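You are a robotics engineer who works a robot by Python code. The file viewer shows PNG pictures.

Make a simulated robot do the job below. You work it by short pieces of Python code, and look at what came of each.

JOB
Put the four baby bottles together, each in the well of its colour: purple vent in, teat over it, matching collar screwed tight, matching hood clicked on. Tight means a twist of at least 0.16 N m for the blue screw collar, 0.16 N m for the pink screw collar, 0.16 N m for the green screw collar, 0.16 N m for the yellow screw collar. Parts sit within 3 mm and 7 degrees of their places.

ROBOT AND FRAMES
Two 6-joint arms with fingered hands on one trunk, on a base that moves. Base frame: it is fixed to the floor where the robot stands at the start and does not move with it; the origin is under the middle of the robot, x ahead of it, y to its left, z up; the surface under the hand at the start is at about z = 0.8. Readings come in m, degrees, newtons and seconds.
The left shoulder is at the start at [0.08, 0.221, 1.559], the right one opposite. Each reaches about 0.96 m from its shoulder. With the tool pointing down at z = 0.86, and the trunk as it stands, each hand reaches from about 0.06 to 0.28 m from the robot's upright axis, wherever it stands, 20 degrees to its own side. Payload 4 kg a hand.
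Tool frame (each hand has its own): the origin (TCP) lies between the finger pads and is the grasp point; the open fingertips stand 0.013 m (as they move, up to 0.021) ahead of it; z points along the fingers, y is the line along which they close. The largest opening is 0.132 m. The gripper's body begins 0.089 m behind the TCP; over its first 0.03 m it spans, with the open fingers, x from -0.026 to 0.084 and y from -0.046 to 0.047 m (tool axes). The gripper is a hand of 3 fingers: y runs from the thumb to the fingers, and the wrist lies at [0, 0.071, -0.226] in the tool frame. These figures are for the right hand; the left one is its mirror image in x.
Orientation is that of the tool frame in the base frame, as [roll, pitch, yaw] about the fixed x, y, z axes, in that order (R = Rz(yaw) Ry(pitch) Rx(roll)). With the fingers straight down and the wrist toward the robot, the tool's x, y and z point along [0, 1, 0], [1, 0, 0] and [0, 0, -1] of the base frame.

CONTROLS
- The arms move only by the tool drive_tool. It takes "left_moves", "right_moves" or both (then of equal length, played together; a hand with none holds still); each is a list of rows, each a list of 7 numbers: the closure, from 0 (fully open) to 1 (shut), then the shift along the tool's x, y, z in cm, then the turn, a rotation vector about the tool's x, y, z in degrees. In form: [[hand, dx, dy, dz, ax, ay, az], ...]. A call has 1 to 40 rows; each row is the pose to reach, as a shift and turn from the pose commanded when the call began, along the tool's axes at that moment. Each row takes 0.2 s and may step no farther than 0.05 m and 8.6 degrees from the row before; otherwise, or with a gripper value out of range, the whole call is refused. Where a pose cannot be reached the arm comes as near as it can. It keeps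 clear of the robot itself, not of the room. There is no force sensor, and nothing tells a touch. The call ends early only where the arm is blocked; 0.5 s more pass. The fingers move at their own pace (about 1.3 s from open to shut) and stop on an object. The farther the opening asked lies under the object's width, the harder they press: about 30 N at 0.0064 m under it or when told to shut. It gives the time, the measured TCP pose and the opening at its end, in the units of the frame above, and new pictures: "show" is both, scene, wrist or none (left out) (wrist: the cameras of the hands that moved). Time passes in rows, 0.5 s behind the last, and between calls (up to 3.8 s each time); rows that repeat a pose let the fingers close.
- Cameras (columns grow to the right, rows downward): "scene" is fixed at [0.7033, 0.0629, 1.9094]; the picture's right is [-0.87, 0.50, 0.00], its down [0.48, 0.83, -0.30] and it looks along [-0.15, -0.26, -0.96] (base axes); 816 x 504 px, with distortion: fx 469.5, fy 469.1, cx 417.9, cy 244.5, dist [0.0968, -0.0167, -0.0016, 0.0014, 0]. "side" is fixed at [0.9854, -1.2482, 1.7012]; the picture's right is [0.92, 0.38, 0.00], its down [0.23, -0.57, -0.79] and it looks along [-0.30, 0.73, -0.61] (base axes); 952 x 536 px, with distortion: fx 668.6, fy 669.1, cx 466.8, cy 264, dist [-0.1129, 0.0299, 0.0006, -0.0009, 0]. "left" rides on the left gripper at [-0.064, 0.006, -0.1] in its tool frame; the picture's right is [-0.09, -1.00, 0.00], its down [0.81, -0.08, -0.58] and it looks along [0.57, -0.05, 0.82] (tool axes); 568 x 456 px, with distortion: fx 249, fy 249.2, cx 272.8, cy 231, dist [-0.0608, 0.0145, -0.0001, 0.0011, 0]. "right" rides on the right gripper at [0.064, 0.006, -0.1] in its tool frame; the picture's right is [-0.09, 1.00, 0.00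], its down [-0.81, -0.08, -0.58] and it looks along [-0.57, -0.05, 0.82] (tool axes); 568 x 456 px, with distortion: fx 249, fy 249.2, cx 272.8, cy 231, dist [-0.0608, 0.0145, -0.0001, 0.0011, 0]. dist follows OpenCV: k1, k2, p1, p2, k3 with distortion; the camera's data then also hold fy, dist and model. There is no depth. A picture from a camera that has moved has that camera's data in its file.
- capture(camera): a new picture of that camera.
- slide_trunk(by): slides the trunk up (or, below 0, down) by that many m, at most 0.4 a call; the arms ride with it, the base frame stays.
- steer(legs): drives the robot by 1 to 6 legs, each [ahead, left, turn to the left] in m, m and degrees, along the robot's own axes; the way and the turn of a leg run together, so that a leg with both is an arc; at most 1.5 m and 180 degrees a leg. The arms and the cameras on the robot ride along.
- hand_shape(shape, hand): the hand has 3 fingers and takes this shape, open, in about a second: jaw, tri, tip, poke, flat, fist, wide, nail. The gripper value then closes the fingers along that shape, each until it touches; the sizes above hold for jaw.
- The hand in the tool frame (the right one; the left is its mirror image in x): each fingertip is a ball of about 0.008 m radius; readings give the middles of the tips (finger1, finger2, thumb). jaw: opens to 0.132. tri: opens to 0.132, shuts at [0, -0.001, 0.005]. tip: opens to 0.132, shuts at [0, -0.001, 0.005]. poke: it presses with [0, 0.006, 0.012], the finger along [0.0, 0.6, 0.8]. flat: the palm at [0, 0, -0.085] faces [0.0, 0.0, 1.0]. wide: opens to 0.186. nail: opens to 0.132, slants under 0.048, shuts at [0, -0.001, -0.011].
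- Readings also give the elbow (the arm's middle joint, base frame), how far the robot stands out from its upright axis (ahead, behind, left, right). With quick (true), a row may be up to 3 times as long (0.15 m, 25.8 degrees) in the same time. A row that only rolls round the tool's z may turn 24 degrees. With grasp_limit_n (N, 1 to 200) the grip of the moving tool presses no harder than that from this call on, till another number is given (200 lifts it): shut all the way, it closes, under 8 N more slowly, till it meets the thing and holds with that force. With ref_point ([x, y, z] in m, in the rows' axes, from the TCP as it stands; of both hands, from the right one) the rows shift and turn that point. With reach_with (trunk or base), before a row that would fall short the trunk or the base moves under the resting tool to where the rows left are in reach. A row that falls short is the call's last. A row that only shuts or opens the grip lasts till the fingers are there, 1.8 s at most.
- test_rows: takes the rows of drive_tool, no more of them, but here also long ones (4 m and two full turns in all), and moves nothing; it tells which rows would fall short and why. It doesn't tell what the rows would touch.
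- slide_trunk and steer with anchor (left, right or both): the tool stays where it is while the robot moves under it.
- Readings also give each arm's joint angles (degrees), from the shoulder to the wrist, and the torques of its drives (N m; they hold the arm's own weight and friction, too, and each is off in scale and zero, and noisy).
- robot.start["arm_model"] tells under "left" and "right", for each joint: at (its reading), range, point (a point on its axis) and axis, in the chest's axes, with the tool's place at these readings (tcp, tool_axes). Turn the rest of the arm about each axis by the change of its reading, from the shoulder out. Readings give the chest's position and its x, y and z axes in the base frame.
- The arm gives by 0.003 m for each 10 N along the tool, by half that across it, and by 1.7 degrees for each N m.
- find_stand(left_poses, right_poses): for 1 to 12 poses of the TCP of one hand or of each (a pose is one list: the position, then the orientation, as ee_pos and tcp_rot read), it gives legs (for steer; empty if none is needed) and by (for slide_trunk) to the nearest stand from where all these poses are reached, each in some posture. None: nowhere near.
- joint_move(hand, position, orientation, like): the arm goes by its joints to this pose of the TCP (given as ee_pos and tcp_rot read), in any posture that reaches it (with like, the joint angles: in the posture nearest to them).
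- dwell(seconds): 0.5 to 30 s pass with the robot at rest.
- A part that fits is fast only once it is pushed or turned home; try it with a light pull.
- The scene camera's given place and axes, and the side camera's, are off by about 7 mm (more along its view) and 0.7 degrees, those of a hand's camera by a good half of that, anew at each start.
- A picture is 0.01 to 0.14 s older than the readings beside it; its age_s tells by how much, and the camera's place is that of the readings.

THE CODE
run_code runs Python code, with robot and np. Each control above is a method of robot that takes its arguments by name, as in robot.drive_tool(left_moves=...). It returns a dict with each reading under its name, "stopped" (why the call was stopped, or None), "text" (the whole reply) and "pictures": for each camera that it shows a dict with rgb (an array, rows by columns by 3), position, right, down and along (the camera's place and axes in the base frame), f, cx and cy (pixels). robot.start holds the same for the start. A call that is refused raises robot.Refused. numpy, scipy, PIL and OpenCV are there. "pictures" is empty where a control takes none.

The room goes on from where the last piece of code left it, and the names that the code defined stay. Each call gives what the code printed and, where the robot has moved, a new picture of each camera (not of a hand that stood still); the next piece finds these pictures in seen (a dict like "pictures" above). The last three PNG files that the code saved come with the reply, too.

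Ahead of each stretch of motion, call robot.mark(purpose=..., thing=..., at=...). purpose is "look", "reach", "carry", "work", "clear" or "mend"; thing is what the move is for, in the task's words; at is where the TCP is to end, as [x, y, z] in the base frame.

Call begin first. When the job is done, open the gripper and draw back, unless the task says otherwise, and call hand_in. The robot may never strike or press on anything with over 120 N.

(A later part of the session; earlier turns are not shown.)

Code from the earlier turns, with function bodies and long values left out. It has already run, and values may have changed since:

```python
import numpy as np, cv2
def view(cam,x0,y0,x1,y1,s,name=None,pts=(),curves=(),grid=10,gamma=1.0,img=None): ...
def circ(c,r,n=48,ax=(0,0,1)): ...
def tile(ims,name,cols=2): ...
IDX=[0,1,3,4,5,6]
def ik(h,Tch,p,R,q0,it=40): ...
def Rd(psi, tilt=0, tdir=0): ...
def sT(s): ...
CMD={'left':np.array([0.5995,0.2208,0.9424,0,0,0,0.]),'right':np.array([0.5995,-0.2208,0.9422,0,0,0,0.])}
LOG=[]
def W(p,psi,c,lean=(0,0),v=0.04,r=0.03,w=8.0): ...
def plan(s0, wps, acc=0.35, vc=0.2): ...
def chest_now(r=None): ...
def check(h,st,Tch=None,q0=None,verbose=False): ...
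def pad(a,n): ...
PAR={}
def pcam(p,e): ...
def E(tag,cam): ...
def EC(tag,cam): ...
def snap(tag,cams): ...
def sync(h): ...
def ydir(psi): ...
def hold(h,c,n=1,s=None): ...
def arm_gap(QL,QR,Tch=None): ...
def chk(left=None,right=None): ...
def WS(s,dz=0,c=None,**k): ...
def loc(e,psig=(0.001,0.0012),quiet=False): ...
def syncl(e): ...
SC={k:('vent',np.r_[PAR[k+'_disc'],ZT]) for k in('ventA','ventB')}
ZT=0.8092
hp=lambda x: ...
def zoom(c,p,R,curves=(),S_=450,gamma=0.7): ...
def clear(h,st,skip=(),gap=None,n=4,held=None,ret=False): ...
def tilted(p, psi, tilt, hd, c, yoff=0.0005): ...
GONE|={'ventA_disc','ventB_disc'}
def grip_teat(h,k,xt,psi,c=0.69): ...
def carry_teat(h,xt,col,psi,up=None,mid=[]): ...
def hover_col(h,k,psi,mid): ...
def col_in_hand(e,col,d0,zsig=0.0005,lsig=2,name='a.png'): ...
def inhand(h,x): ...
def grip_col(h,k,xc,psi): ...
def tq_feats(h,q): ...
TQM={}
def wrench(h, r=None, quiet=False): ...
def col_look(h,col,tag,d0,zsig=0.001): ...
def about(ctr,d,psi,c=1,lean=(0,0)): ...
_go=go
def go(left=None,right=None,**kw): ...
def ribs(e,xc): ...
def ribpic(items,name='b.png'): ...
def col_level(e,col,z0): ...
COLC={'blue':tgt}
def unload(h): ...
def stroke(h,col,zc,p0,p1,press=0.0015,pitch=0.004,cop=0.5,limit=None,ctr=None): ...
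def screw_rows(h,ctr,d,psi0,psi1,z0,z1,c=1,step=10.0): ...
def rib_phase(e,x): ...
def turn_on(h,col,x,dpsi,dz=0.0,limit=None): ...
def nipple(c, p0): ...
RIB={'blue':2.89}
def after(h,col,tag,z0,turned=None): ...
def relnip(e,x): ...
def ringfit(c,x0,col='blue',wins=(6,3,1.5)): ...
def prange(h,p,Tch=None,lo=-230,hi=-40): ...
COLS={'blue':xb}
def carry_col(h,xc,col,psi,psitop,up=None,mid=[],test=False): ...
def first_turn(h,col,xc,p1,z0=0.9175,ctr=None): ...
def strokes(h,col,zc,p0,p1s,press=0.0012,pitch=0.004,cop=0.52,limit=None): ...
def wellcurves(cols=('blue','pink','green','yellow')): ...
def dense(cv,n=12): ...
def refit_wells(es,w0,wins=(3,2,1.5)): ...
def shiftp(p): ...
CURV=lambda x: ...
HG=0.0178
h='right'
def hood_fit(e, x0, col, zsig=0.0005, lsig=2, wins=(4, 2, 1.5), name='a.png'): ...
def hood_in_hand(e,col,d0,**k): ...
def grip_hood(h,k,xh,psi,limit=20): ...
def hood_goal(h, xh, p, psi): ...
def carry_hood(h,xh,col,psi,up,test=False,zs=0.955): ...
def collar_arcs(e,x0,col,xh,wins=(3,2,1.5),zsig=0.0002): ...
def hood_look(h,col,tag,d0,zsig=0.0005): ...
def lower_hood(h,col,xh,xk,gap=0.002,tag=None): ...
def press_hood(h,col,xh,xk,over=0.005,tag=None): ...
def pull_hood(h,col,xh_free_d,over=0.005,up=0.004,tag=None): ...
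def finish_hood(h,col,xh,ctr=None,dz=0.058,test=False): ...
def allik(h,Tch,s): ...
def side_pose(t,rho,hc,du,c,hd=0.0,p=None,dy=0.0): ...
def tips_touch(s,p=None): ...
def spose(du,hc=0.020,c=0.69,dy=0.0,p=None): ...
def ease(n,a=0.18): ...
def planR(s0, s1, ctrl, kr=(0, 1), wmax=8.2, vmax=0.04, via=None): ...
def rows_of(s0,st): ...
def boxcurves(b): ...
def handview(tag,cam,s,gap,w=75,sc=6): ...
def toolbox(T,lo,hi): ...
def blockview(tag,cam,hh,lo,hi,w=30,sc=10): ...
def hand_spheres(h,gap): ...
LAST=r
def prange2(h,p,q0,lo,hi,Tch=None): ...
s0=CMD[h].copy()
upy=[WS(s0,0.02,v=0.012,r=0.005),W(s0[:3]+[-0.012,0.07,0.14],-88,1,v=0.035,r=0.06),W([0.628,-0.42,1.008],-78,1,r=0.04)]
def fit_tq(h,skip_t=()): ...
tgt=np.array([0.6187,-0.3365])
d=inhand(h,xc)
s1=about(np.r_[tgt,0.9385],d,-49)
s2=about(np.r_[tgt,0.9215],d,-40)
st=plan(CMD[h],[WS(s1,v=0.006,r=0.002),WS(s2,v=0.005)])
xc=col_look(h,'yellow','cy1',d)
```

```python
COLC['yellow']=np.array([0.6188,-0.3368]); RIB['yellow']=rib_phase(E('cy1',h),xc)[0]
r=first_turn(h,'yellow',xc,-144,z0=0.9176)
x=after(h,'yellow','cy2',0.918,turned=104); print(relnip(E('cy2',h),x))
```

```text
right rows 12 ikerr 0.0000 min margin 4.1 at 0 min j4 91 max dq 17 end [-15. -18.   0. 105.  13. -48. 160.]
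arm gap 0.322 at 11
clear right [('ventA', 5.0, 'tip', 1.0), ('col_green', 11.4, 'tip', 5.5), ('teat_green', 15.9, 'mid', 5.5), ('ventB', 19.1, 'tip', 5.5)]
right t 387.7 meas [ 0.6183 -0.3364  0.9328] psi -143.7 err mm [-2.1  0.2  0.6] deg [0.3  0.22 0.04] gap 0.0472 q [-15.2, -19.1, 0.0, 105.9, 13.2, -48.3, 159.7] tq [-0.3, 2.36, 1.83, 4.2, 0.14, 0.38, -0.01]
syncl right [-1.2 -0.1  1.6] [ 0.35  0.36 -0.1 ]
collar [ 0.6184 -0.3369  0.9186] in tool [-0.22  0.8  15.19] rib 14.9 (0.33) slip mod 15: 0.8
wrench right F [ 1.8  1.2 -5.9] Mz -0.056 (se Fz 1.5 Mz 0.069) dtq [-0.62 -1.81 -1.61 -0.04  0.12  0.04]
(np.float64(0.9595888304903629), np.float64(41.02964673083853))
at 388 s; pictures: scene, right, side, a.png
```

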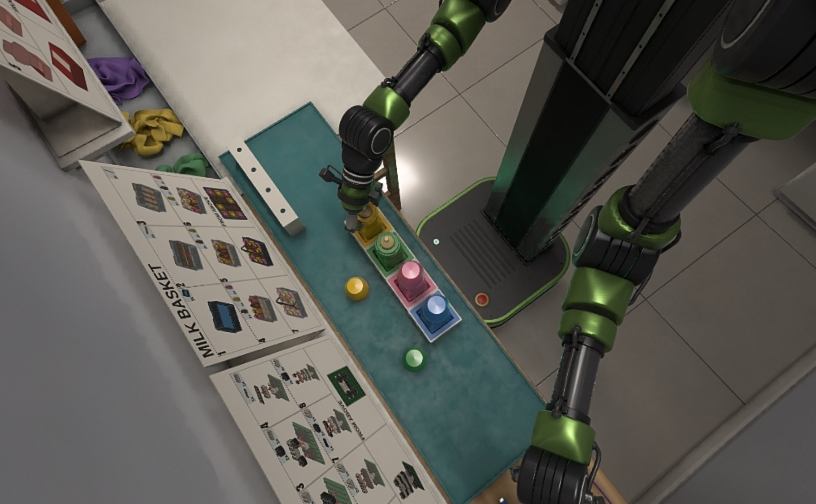

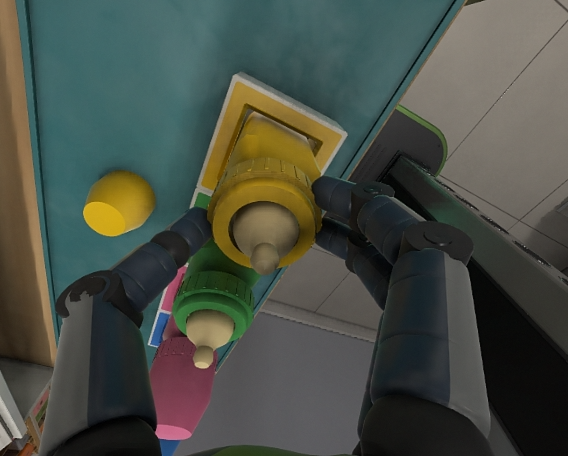

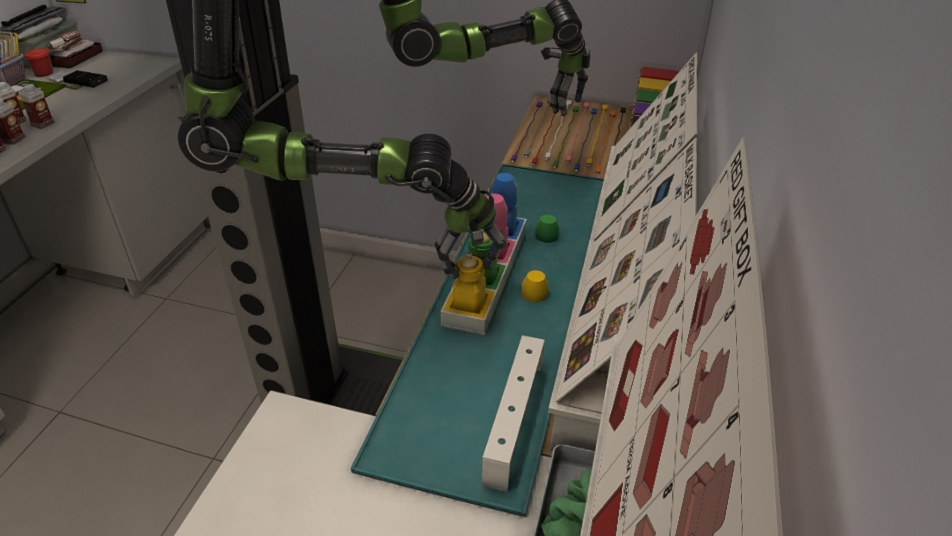

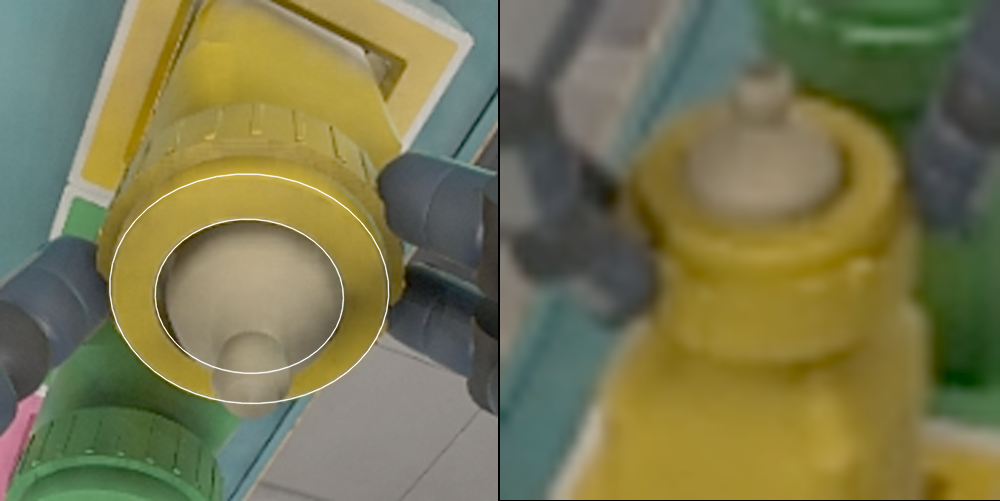

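```python
unload(h); COLC['yellow']=np.array([0.6186,-0.3370])
r=strokes(h,'yellow',0.9186,-40,[-144,-144])
x=after(h,'yellow','cy3',0.9163,turned=208); print(relnip(E('cy3',h),x))
```

```text
38 rows
[('col_green', 7.5, 'tip', 23.5), ('teat_green', 12.3, 'tip', 23.5), ('ventB', 14.9, 'tip', 23.5)]
right t 400.0 meas [ 0.62   -0.3366  0.9297] psi -144.4 err mm [1.  0.1 0.3] deg [-0.4   0.08  0.06] gap 0.047 q [-15.7, -19.0, 0.0, 105.2, 12.0, -47.6, 161.1] tq [-0.66, 3.24, 1.79, 4.83, 0.71, 0.36, 0.14]
syncl right [ 0.5 -0.2  0.9] [-0.33  0.04 -0.05]
collar [ 0.6185 -0.3369  0.9164] in tool [-0.57  0.81 13.93] rib 3.6 (0.53) slip mod 15: 1.8
wrench right F [ 0.8  3.1 -3.7] Mz 0.023 (se Fz 1.5 Mz 0.069) dtq [-0.98 -0.95 -0.97  0.55  0.1   0.19]
(np.float64(0.9598703614430105), np.float64(43.4962431124607))
at 400 s; pictures: scene, right, side, a.png
```

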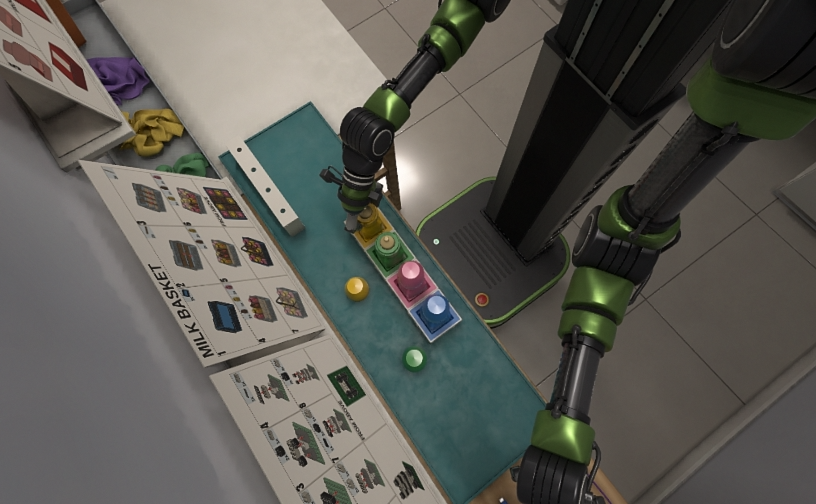

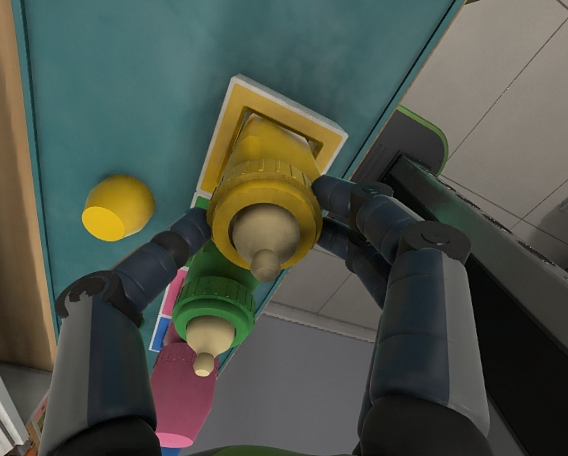

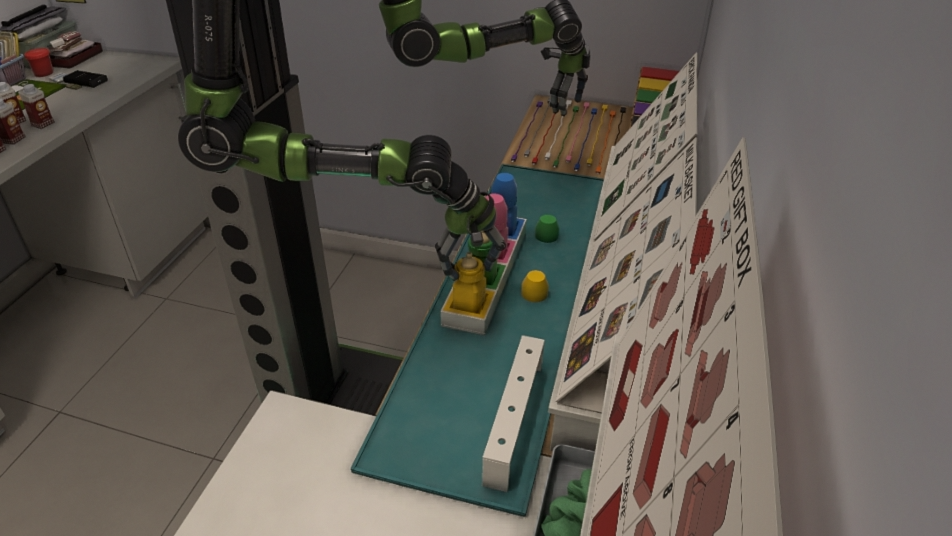

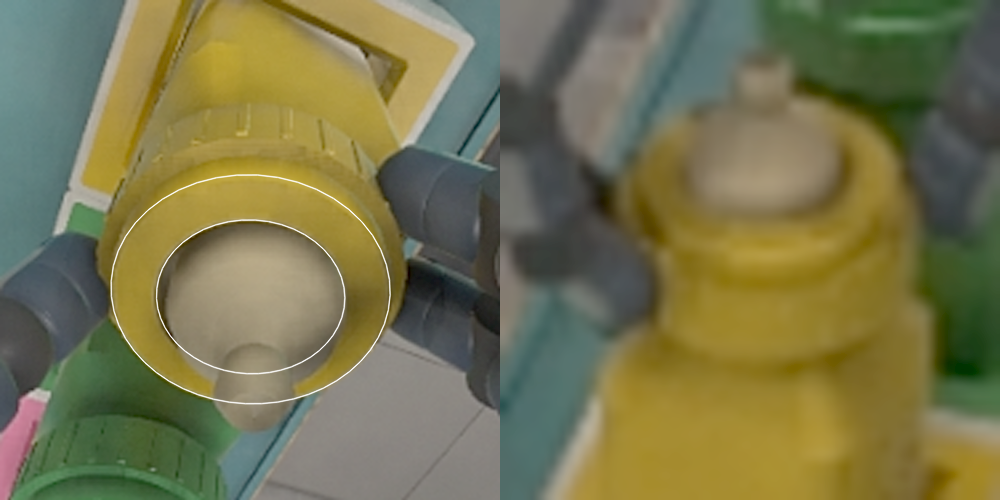

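```python
unload(h); COLC['yellow']=np.array([0.6186,-0.3372])
r=strokes(h,'yellow',0.9164,-40,[-144,-144])
x=after(h,'yellow','cy4',0.9141,turned=208); print(relnip(E('cy4',h),x))
```

```text
38 rows
[('col_green', 6.4, 'tip', 23.5), ('teat_green', 11.8, 'tip', 23.5), ('ventB', 14.0, 'tip', 23.5)]
right t 411.5 meas [ 0.6194 -0.3369  0.9282] psi -144.0 err mm [0.4 0.  1. ] deg [-0.   -0.22 -0.04] gap 0.0481 q [-15.7, -19.0, 0.0, 104.9, 12.1, -47.3, 160.7] tq [-0.38, 2.76, 1.75, 5.37, 0.43, 0.22, 0.12]
syncl right [ 0.5 -0.4  1.1] [-0.08 -0.13  0.06]
collar [ 0.6185 -0.3373  0.9145] in tool [-0.52  0.8  13.82] rib 8.6 (0.49) slip mod 15: 3.0
wrench right F [-0.2  1.5 -1.6] Mz -0.061 (se Fz 1.5 Mz 0.069) dtq [-0.7  -1.42 -0.42  0.27 -0.04  0.17]
(np.float64(0.9602646039033496), np.float64(45.7598169030009))
at 411 s; pictures: scene, side, a.png
```

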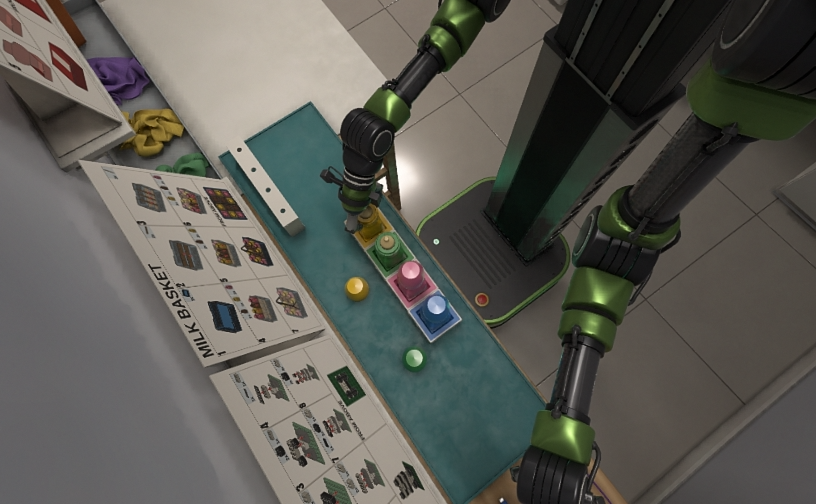

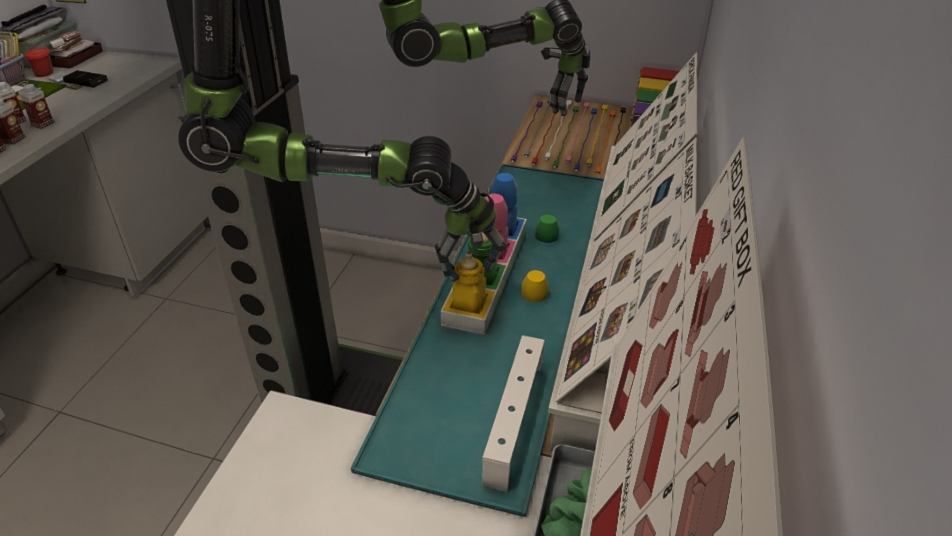

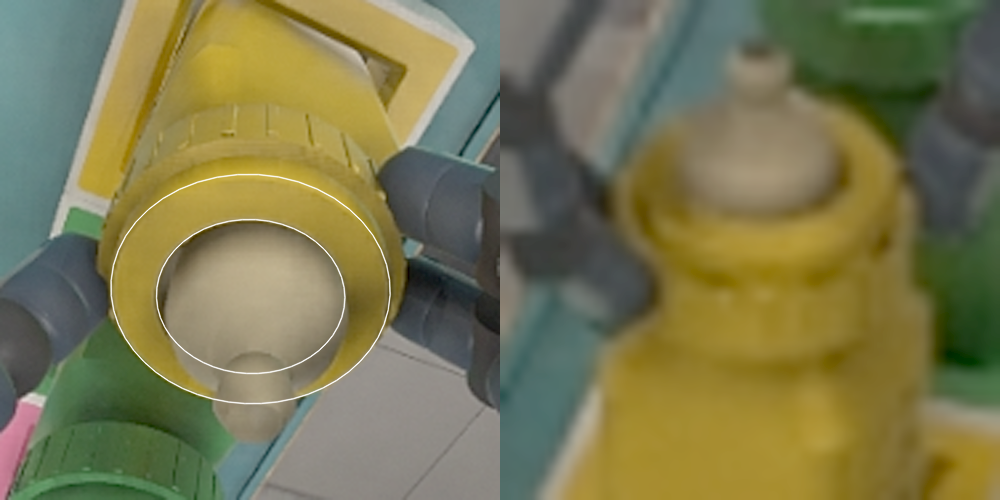

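```python
unload(h); COLC['yellow']=np.array([0.6186,-0.3372])
r=strokes(h,'yellow',0.9143,-68,[-110],limit=15,press=0.0008); print(r['right_fingertips'])
x=after(h,'yellow','cy5',0.9136,turned=42); print(relnip(E('cy5',h),x))
```

```text
13 rows
[('col_green', 5.8, 'tip', 5.0), ('teat_green', 11.2, 'tip', 5.0), ('ventB', 13.4, 'tip', 5.0)]
right t 416.9 meas [ 0.6185 -0.3348  0.9267] psi -109.0 err mm [-0.3  1.9 -0.6] deg [ 1.   -0.25 -0.12] gap 0.0481 q [-8.5, -15.5, 0.0, 101.9, 35.6, -66.1, 114.7] tq [-0.34, 4.09, 1.76, 4.64, 0.98, -0.06, 0.42]
[[0.0121, 0.0317, 0.0052], [-0.0123, 0.0327, 0.0042], [-0.0009, -0.0321, 0.004]]
syncl right [ 0.3  0.6 -0.4] [ 0.95 -0.14 -0.07]
collar [ 0.6191 -0.3376  0.9144] in tool [ 0.46  1.35 12.59] rib 8.8 (0.43) slip mod 15: -2.9
wrench right F [-1.4  2.2 -2. ] Mz -0.353 (se Fz 1.4 Mz 0.058) dtq [-0.64 -1.6  -0.92  0.41 -0.14  0.47]
(np.float64(0.9608172344551044), np.float64(46.42661272389337))
at 417 s; pictures: scene, right, side, a.png
```

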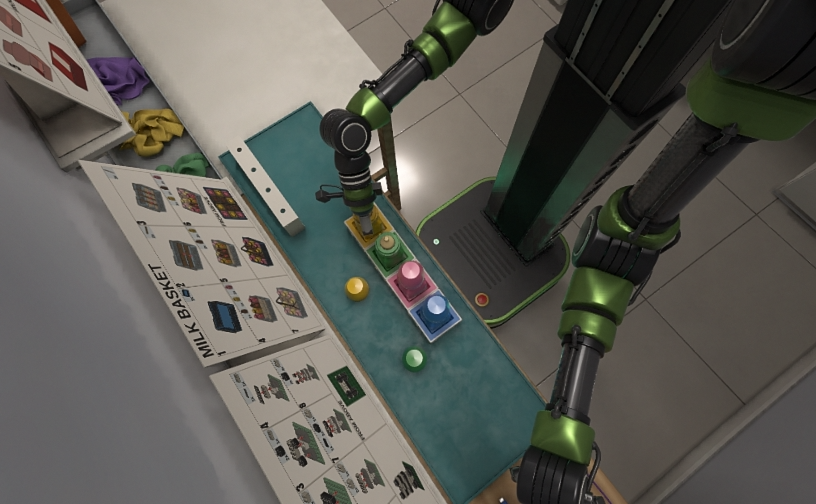

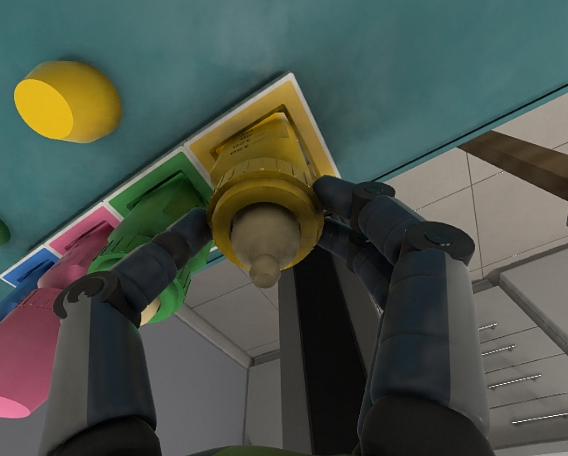

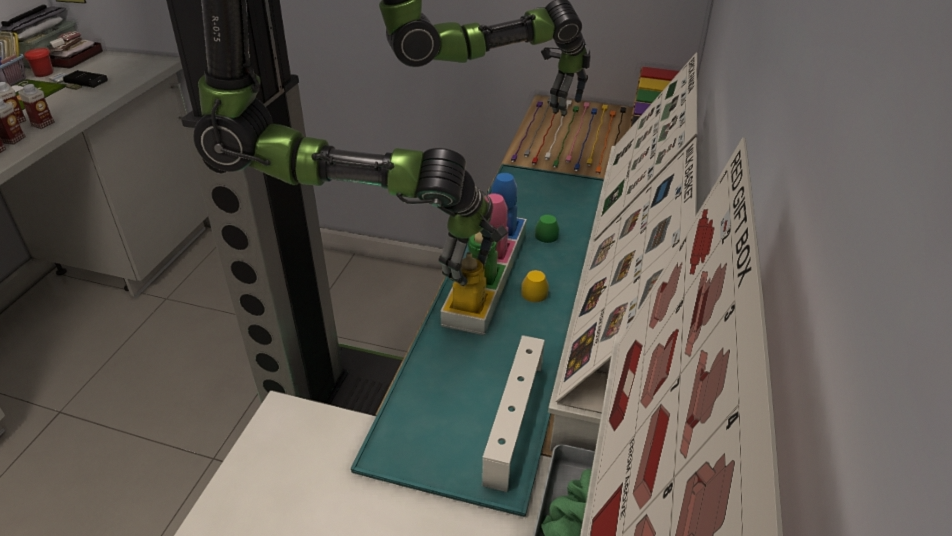

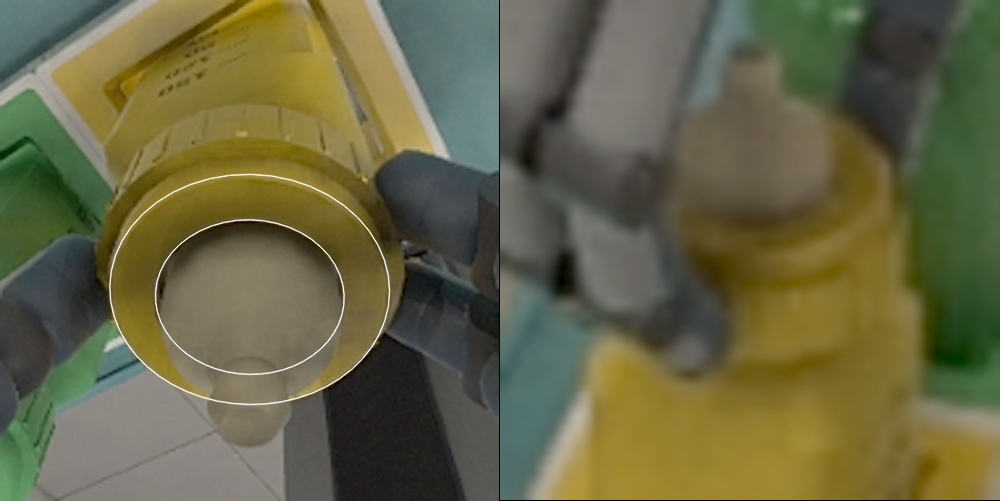

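```python
CMD[h]=LOG[-1][1][h].copy()
st=screw_rows(h,COLC['yellow'],np.array([0,0.0005,0.0143]),-110,-117,CMD[h][2]-0.0143,CMD[h][2]-0.0143,step=8)[-1:]
r=go(right=st); print(r['right_fingertips'])
x=after(h,'yellow','cy6',0.914,turned=7); print(relnip(E('cy6',h),x))
```

```text
right t 417.7 meas [ 0.6185 -0.3349  0.9268] psi -115.7 err mm [-0.3  1.9 -0.5] deg [ 1.3  -0.09  0.04] gap 0.0481 q [-9.4, -16.5, 0.0, 102.7, 33.3, -61.7, 121.3] tq [0.75, 1.86, 1.59, 4.94, 1.26, -0.01, 0.62]
[[0.0121, 0.0317, 0.0052], [-0.0123, 0.0327, 0.0042], [-0.0009, -0.0321, 0.004]]
syncl right [-0.   0.4 -0.7] [ 1.46 -0.03 -0.16]
collar [ 0.6186 -0.3376  0.9139] in tool [ 0.31  1.22 12.73] rib 7.8 (0.37) slip mod 15: 6.0
wrench right F [-2.   2.2 -0.7] Mz -0.540 (se Fz 1.4 Mz 0.059) dtq [ 0.45 -3.41 -0.68  0.75 -0.13  0.67]
(np.float64(0.9603425551045497), np.float64(46.43149826781801))
at 418 s; pictures: scene, right, side, a.png
```

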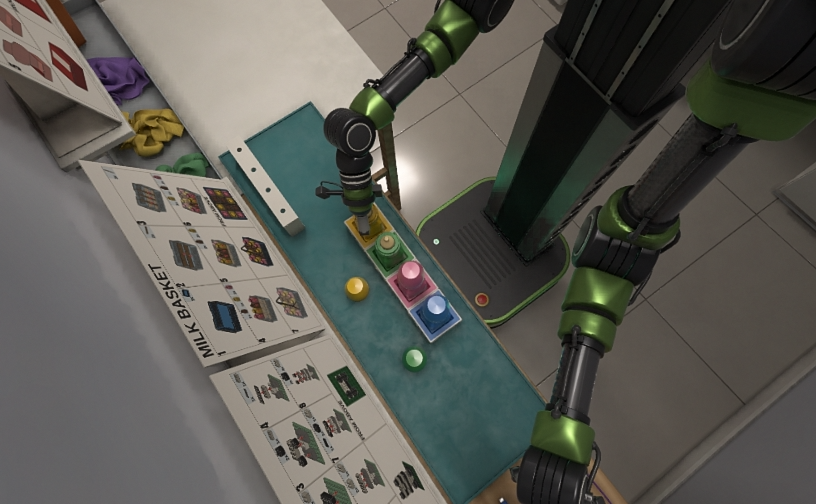

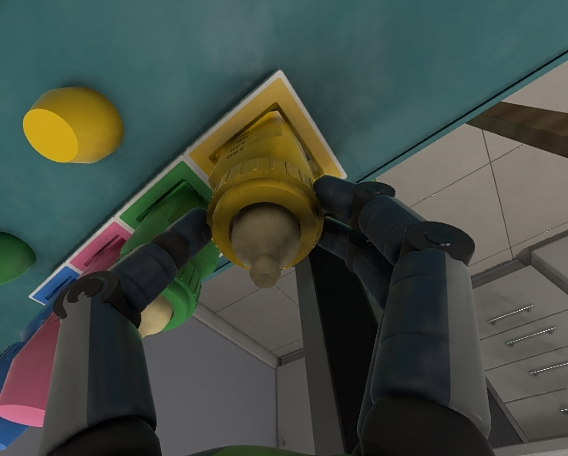

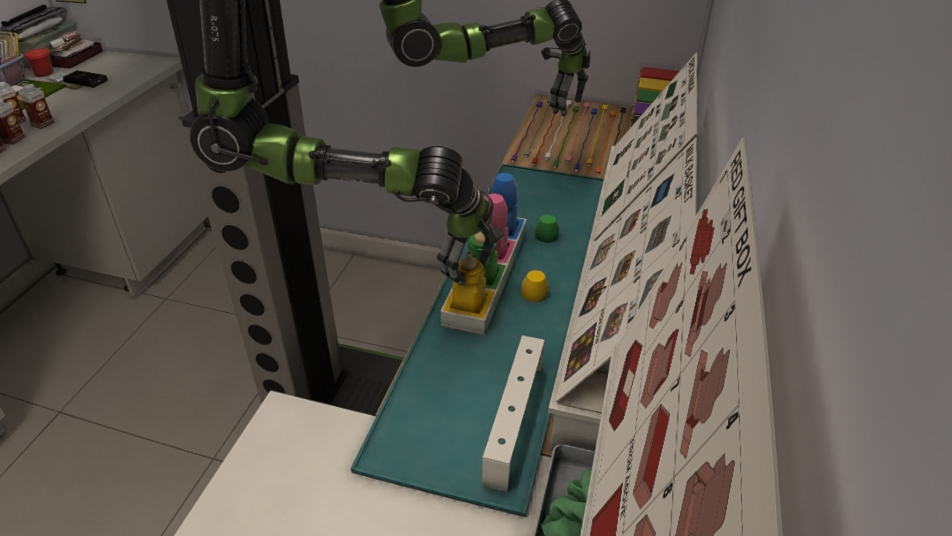

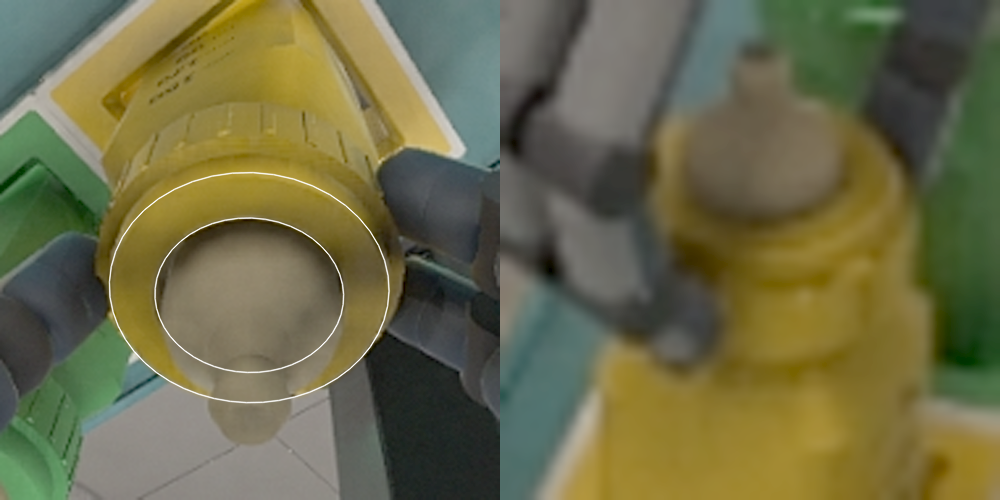

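```python
CMD[h]=LOG[-1][1][h].copy()
SC['col_yellow']=('col',np.r_[0.6187,-0.3375,0.9135]); COLS['yellow']=np.r_[0.6187,-0.3375,0.9135]
oL=snap('Lwait',['left']); sync('left')
Tch=chest_now()
gG=np.r_[PAR['ghood'],ZT+HG]; gY=np.r_[PAR['yhood'],ZT+HG]
for psi in(-100,-115,-130,-145,-160):
    q,e_,m=ik('left',Tch,gG,Rd(psi),LAST['left_joint angles'],80)
    print('L',psi,np.round(q),round(m),clear('left',np.array([np.r_[gG+[0,0,dz],psi,0,0,0.46] for dz in(0.1,0.05,0)]),skip=('tray','ghood'),ret=True,n=3))
for psi in(-70,-85,-100,-115):
    q,e_,m=ik('right',Tch,gY,Rd(psi),LAST['right_joint angles'],80)
    print('R',psi,np.round(q),round(m),clear('right',np.array([np.r_[gY+[0,0,dz],psi,0,0,0.46] for dz in(0.1,0.05,0)]),skip=('tray','yhood'),ret=True,n=3))
    print('   gap',[round(float(arm_gap([ik('left',Tch,gG,Rd(p_),LAST['left_joint angles'],80)[0]],[q])[0]),3) for p_ in(-115,-130,-145)])
```

```text
sync left [ 0.6 -1.4 -0.4] [-0.22 -0.26 -0.12]
L -100 [-14.   8.   0.  59. -43. -72. -77.] 43 [('wells', 11.8, 'tip', 2.0), ('col_blue', 22.3, 'cam', 2.0), ('hood_blue', 22.9, 'cam', 2.0)]
L -115 [-13.   5.   0.  63. -44. -63. -89.] 52 [('wells', 0.6, 'tip', 2.0), ('bluebot', 12.3, 'mid', 2.0), ('col_blue', 14.8, 'mid', 1.0)]
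L -130 [ -12.    2.    0.   67.  -42.  -53. -102.] 62 [('wells', -8.1, 'tip', 2.0), ('bluebot', 6.4, 'mid', 2.0), ('col_blue', 9.2, 'mid', 1.0)]
L -145 [ -10.    0.    0.   69.  -37.  -43. -119.] 53 [('wells', -12.7, 'tip', 2.0), ('bluebot', 8.3, 'mid', 2.0), ('col_blue', 11.3, 'mid', 1.0)]
L -160 [  -8.   -1.    0.   71.  -25.  -34. -142.] 30 [('wells', -9.9, 'tip', 2.0), ('bluebot', 6.2, 'mid', 2.0), ('col_blue', 9.0, 'mid', 1.0)]
R -70 [-18.  21.   0.  40.  44. -67.  73.] 38 [('ledge', 20.4, 'cam', 2.0), ('board', 25.6, 'cam', 2.0), ('col_green', 38.0, 'clamp', 2.0)]
   gap [0.061, 0.072, 0.084]
R -85 [-18.  17.   0.  47.  45. -59.  86.] 45 [('ledge', 20.1, 'cam', 2.0), ('board', 25.3, 'cam', 2.0), ('col_green', 37.7, 'clamp', 2.0)]
   gap [0.063, 0.075, 0.087]
R -100 [-19.  14.   0.  52.  44. -49. 101.] 50 [('ledge', 23.0, 'cam', 2.0), ('wells', 26.2, 'mid', 2.0), ('board', 28.9, 'cam', 2.0)]
   gap [0.07, 0.082, 0.095]
R -115 [-21.  11.   0.  56.  38. -40. 118.] 54 [('wells', 15.1, 'mid', 2.0), ('ledge', 29.6, 'cam', 2.0), ('greenbot', 32.8, 'mid', 2.0)]
   gap [0.074, 0.087, 0.104]
at 418 s; pictures: none, as the robot has not moved
```

```python
h='right'
s=hold(h,0.5)[0]; top=s.copy(); top[2]+=0.058
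st=np.r_[[s],plan(s,[WS(top,v=0.03)])]; clear(h,st,skip=('tray',))
robot.mark(purpose='clear',thing='yellow screw collar',at=top[:3].tolist())
r=go(right=st,grasp_limit_n=20)
o=snap('cy_done',[h,'scene','side']); refit_wells([o['scene'],o['side'],o[h]],PAR['wells'][:3],wins=(2,1.5)); c=pcam(PAR,o[h]); syncl(o[h])
xy=ringfit(c,COLS['yellow'],'yellow',wins=(2.5,1.5,1.2)); print('yellow collar',xy,relnip(o[h],xy)); xg=ringfit(c,COLS['green']+[0,0,0.001],'green',wins=(2,1.5,1.2)); print('green collar',xg,relnip(o[h],xg))
tile([zoom(c,xy+[0,0,0.005],0.045,CURV(xy)[:2],S_=500,gamma=0.6),zoom(c,xg+[0,0,0.005],0.045,CURV(xg)[:2],S_=500,gamma=0.6)],'b.png',2)
COLS['yellow']=xy; SC['col_yellow']=('col',xy)
pL,pR=-96,-90
gG=np.r_[PAR['ghood'],ZT+HG]-0.0005*ydir(pL); gY=np.r_[PAR['yhood'],ZT+HG]-0.0005*ydir(pR)
stR=plan(CMD['right'],[W([0.66,-0.30,1.0],-108,0.46,r=0.03,v=0.025),W(gY+[0,0,0.13],pR,0.46,r=0.04,v=0.025),W(gY+[0,0,0.045],pR,0.46,v=0.014)])
stL=plan(CMD['left'],[W(gG+[0,0.04,0.15],pL,0.46,r=0.06),W(gG+[0,0,0.095],pL,0.46,r=0.03),W(gG+[0,0,0.045],pL,0.46,v=0.014)])
chk(left=stL,right=stR); clL=clear('left',stL,ret=True); clR=clear('right',stR,ret=True); print(clL,clR); assert min(clL[0][1],clR[0][1])>8
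t=_go(left=stL,right=stR,test=True); assert 'every row is in reach' in t['text']
robot.mark(purpose='reach',thing='yellow hood and green hood',at=gY.tolist())
r=go(left=stL,right=stR)
o=snap('h2_hover',['left','right'])
for k in('left','right'): loc(o[k]); syncl(o[k])
xY=hood_fit(o['right'],np.r_[PAR['yhood'],ZT],'yellow',zsig=0.0003,lsig=0.1,name=None); iY=hood_fit.im
xG=hood_fit(o['left'],np.r_[PAR['ghood'],ZT],'green',zsig=0.0003,lsig=0.1,name=None); tile([iY,hood_fit.im],'a.png',2); print(PAR['yhood'],PAR['ghood'])
```

```text
clear right [('col_yellow', 5.9, 'tip', 0.0), ('yellowbot', 10.9, 'tip', 0.0), ('ventA', 11.9, 'tip', 0.0), ('teat_yellow', 13.0, 'tip', 0.5)]
right t 420.1 meas [ 0.6186 -0.3347  0.9838] psi -117.0 err mm [-0.2  2.1 -1.5] deg [-0.   -0.31  0.05] gap 0.0649 q [-9.9, -17.4, 0.0, 113.0, 30.0, -68.9, 128.6] tq [-0.08, 5.47, 1.69, 5.98, 0.4, 0.1, -0.04]
wells [ 0.6018 -0.1621  5.5877] shift [ 1.6141  8.4345 -0.6838] [('scene', 319, 0.19), ('side', 436, 0.18), ('right', 218, 0.08)] [array([-0.2, -0.8,  0.5])]
syncl right [-0.1  0.7 -1.4] [-0.   -0.39  0.06]
yellow collar [ 0.619  -0.3379  0.9153] (np.float64(0.9621444378889709), np.float64(46.878741435063986))
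green collar [ 0.6114 -0.2515  0.9157] (np.float64(1.0613563662250083), np.float64(145.63178076492977))
left rows 14 ikerr 0.0000 min margin 24.9 at 7 min j4 71 max dq 6 end [-14.   6.   0.  71. -41. -81. -80.]
right rows 13 ikerr 0.0000 min margin 35.7 at 0 min j4 63 max dq 6 end [-18.  12.   0.  63.  41. -63.  99.]
arm gap 0.055 at 13
[('ghood', 21.0, 'tip', 13.0), ('wells', 24.7, 'tip', 13.0), ('hood_blue', 26.6, 'cam', 13.0), ('bluebot', 29.2, 'mid', 13.0)] [('teat_yellow', 17.7, 'tip', 1.0), ('yhood', 21.0, 'tip', 12.0), ('col_yellow', 38.4, 'tip', 0.0), ('wells', 41.4, 'tip', 12.0)]
every row is in reach
left fingertips at the last pose, as now bent (base frame): [[0.664, -0.059, 0.867], [0.688, -0.06, 0.867], [0.685, 0.031, 0.868]]
right fingertips at the last pose, as now bent (base frame): [[0.729, -0.262, 0.868], [0.705, -0.261, 0.868], [0.717, -0.18, 0.869]]
left t 423.3 meas [ 0.6806 -0.0178  0.873 ] psi -95.8 err mm [ 0.6 -2.4  1. ] deg [0.2  0.23 0.28] gap 0.0717 q [-14.3, 5.1, 0.0, 71.9, -40.6, -81.8, -79.8] tq [-0.3, 11.06, 0.6, 5.9, -0.57, -0.08, 0.03]
right t 423.3 meas [ 0.7175 -0.2216  0.8739] psi -90.2 err mm [ 0.3 -0.   1.9] deg [-0.2  0.1 -0.2] gap 0.0689 q [-18.6, 10.3, 0.0, 65.3, 41.1, -62.9, 99.6] tq [-0.08, 15.57, 1.81, 5.14, 0.67, 0.08, -0.07]
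loc h2_hover left 47 med 0.19 dpos mm [ 0.26 -1.08  0.73] [0.01 0.01 0.01]
syncl left [-0.1 -3.3  0.8] [0.21 0.21 0.21]
loc h2_hover right 201 med 0.15 dpos mm [ 0.13 -0.03  0.28] [-0.01 -0.02 -0.01]
syncl right [ 0.9 -0.1  1.5] [-0.01  0.24 -0.16]
yellow hood [ 0.7169 -0.222   0.8087  0.0255  0.0118] med 0.13 [54, 18, 2] in tool [-1.43  0.59 64.81]
green hood [ 0.68   -0.0159  0.809   0.0175  0.0263] med 0.14 [67, 17, 12] in tool [ 0.07 -2.56 63.79]
[ 0.7172 -0.2221] [ 0.68   -0.0159]
at 423 s; pictures: scene, right, left, side, b.png, a.png
```

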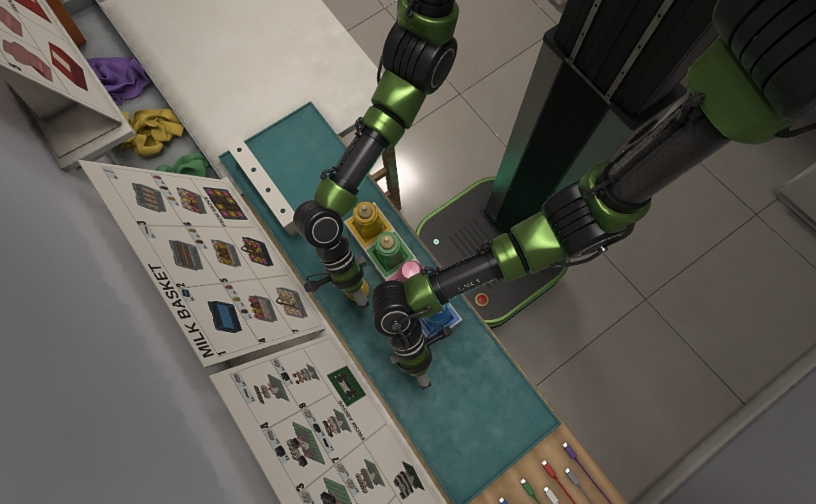

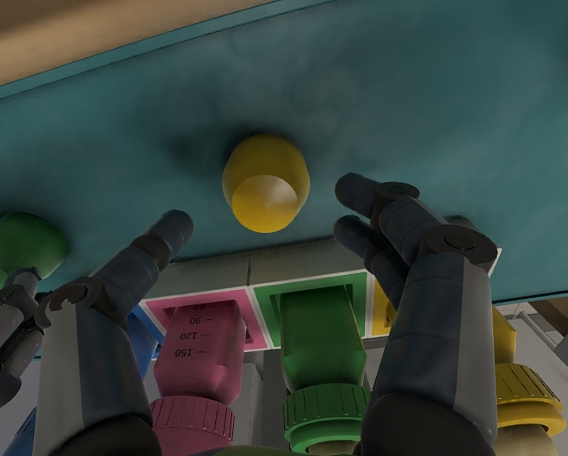

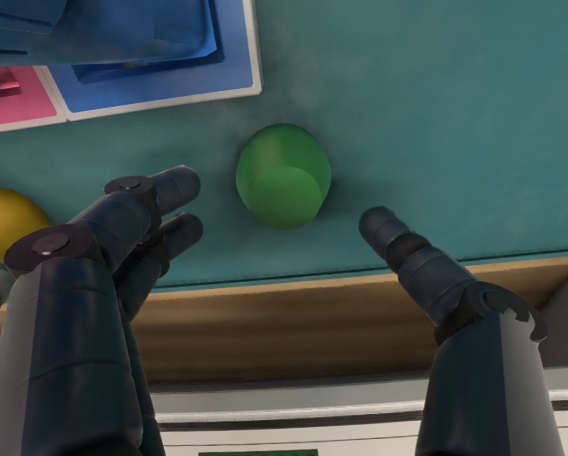

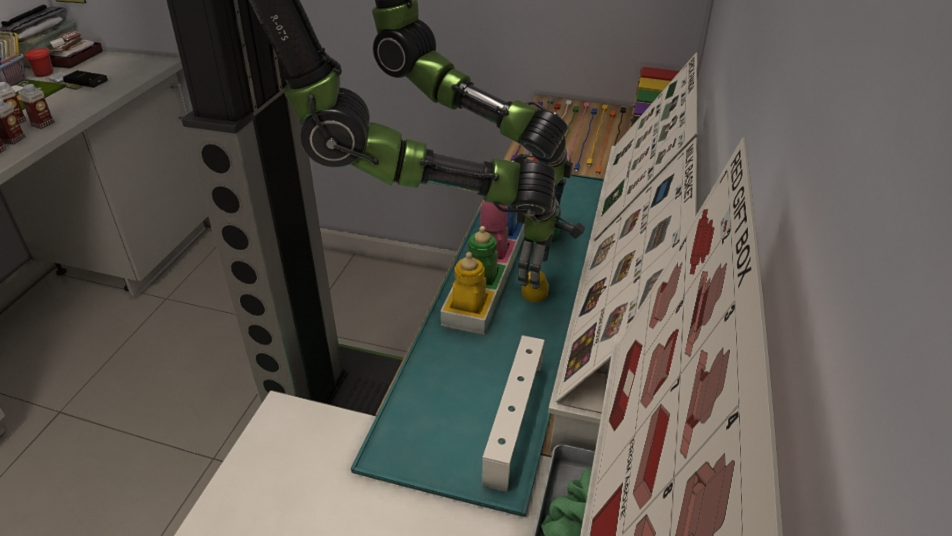

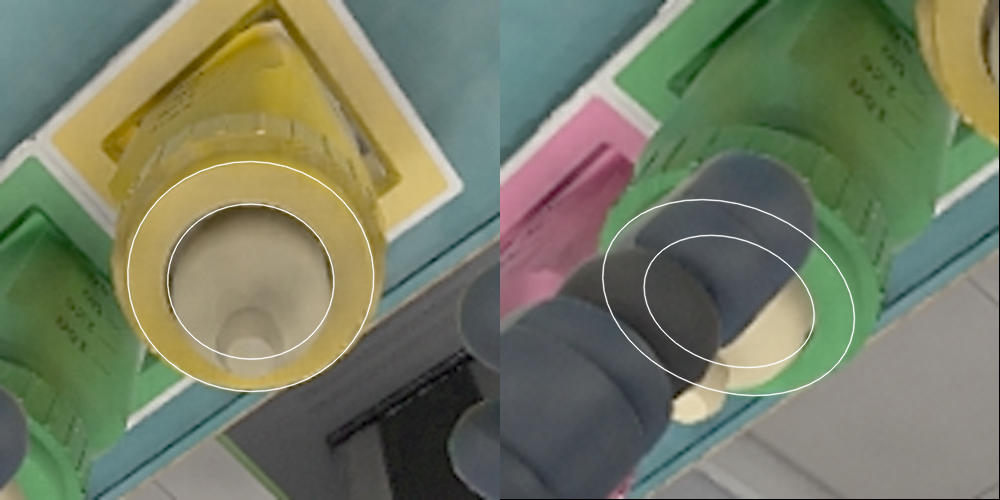

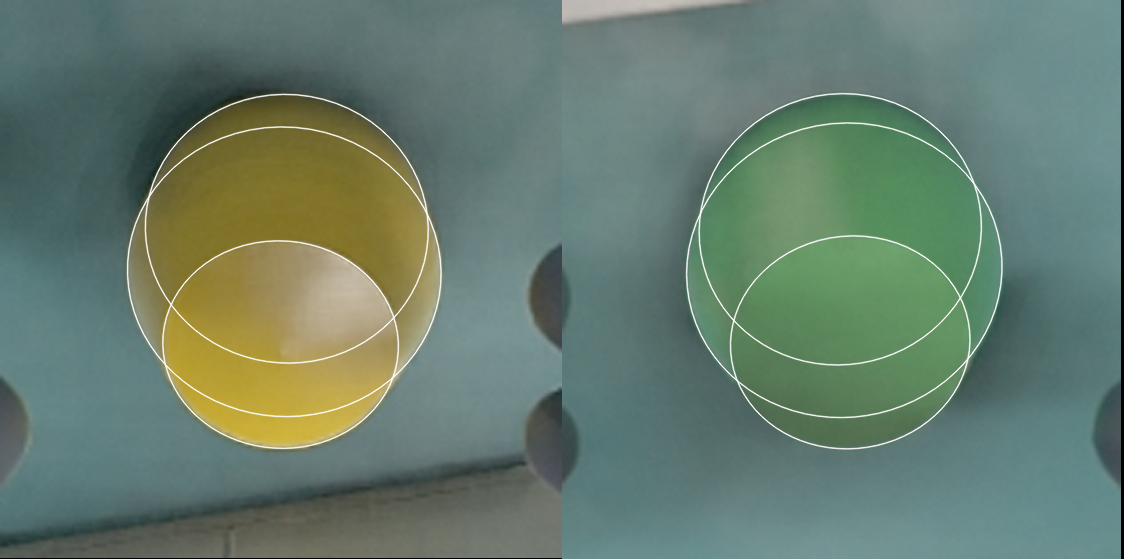

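```python
def grip_rows(h,xh,psi):
    g=np.r_[xh[:2],ZT+HG]-0.0005*ydir(psi)
    st=plan(CMD[h],[W(g+[0,0,0.025],psi,0.48,v=0.014,r=0.003),W(g,psi,0.48,v=0.009)]); cl=clear(h,st,skip=('tray',),ret=True); print(cl); assert cl[0][1]>3
    return st
sR=grip_rows('right',xY,pR); sL=grip_rows('left',xG,pL); n=max(len(sR),len(sL)); sR=pad(sR,n); sL=pad(sL,n); chk(left=sL,right=sR)
r=go(left=np.r_[sL,hold('left',1,1,sL[-1])],right=np.r_[sR,hold('right',1,1,sR[-1])],grasp_limit_n=20); print(r['left_fingertips'],r['right_fingertips'])
o=snap('h2_grip',['left','right']); GONE.update(['yhood','ghood']); SC.pop('yhood'); SC.pop('ghood')
for k in('left','right'): loc(o[k]); syncl(o[k])
xY=hood_in_hand(o['right'],'yellow',inhand('right',np.r_[xY[:2],ZT]),name=None); iY=hood_fit.im
xG=hood_in_hand(o['left'],'green',inhand('left',np.r_[xG[:2],ZT]),name=None); tile([iY,hood_fit.im],'a.png',2)
cH=EC('h2_hover','right')
view(cH,140,340,568,456,4.2,curves=[circ(np.r_[COLS[k][:2],0.913+z],0.0277) for k in('pink','green','yellow') for z in(0,0.0155)],grid=0,gamma=0.6,name='b.png')
```

```text
[('yhood', 7.2, 'tip', 4.0), ('ledge', 20.9, 'cam', 4.0), ('board', 26.3, 'cam', 4.0), ('wells', 34.6, 'mid', 4.0)]
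[('ghood', 7.2, 'tip', 4.0), ('wells', 15.5, 'mid', 4.0), ('col_blue', 18.1, 'cam', 4.0), ('hood_blue', 18.7, 'cam', 4.0)]
left rows 5 ikerr 0.0000 min margin 35.1 at 0 min j4 58 max dq 3 end [-14.   9.   0.  58. -42. -74. -74.]
right rows 5 ikerr 0.0000 min margin 47.0 at 4 min j4 49 max dq 3 end [-18.  16.   0.  49.  45. -55.  91.]
arm gap 0.053 at 0
left t 426.2 meas [ 0.6808 -0.0124  0.8259] psi -95.8 err mm [ 0.7  3.  -1.1] deg [ 0.2  -0.21 -0.08] gap 0.0478 q [-13.4, 8.4, 0.0, 59.3, -41.9, -73.9, -73.9] tq [0.25, 11.83, 0.73, 6.18, -0.49, -0.26, 0.03]
right t 426.2 meas [ 0.7155 -0.2208  0.8272] psi -90.2 err mm [-1.4  0.7  0.2] deg [-0.2 -0.2  0.2] gap 0.0479 q [-18.9, 14.5, 0.0, 51.2, 44.6, -55.7, 92.3] tq [0.31, 17.12, 1.87, 4.67, 0.61, -0.05, -0.05]
[[-0.0119, 0.033, 0.005], [0.0128, 0.0319, 0.0056], [-0.0003, -0.0306, 0.0029]] [[0.0114, 0.0317, 0.0047], [-0.0128, 0.0307, 0.0051], [0.0001, -0.0316, 0.0034]]
loc h2_grip left 0 med 0.00 dpos mm [0. 0. 0.] [0. 0. 0.]
syncl left [ 1.1  2.9 -1.1] [ 0.14 -0.17 -0.03]
loc h2_grip right 115 med 0.10 dpos mm [-0.37  0.28 -0.18] [0.01 0.02 0.02]
syncl right [-1.3 -0.6 -0.3] [-0.09 -0.26  0.22]
yellow hood [ 0.7164 -0.2231  0.809   0.6852  0.191 ] med 0.09 [61, 17, 2] in tool [ 0.94  0.98 17.73]
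green hood [ 0.6815 -0.0135  0.8099  0.9641  0.1139] med 0.12 [46, 17, 8] in tool [ 0.37  0.85 16.01]
at 426 s; pictures: scene, right, left, side, a.png, b.png
```

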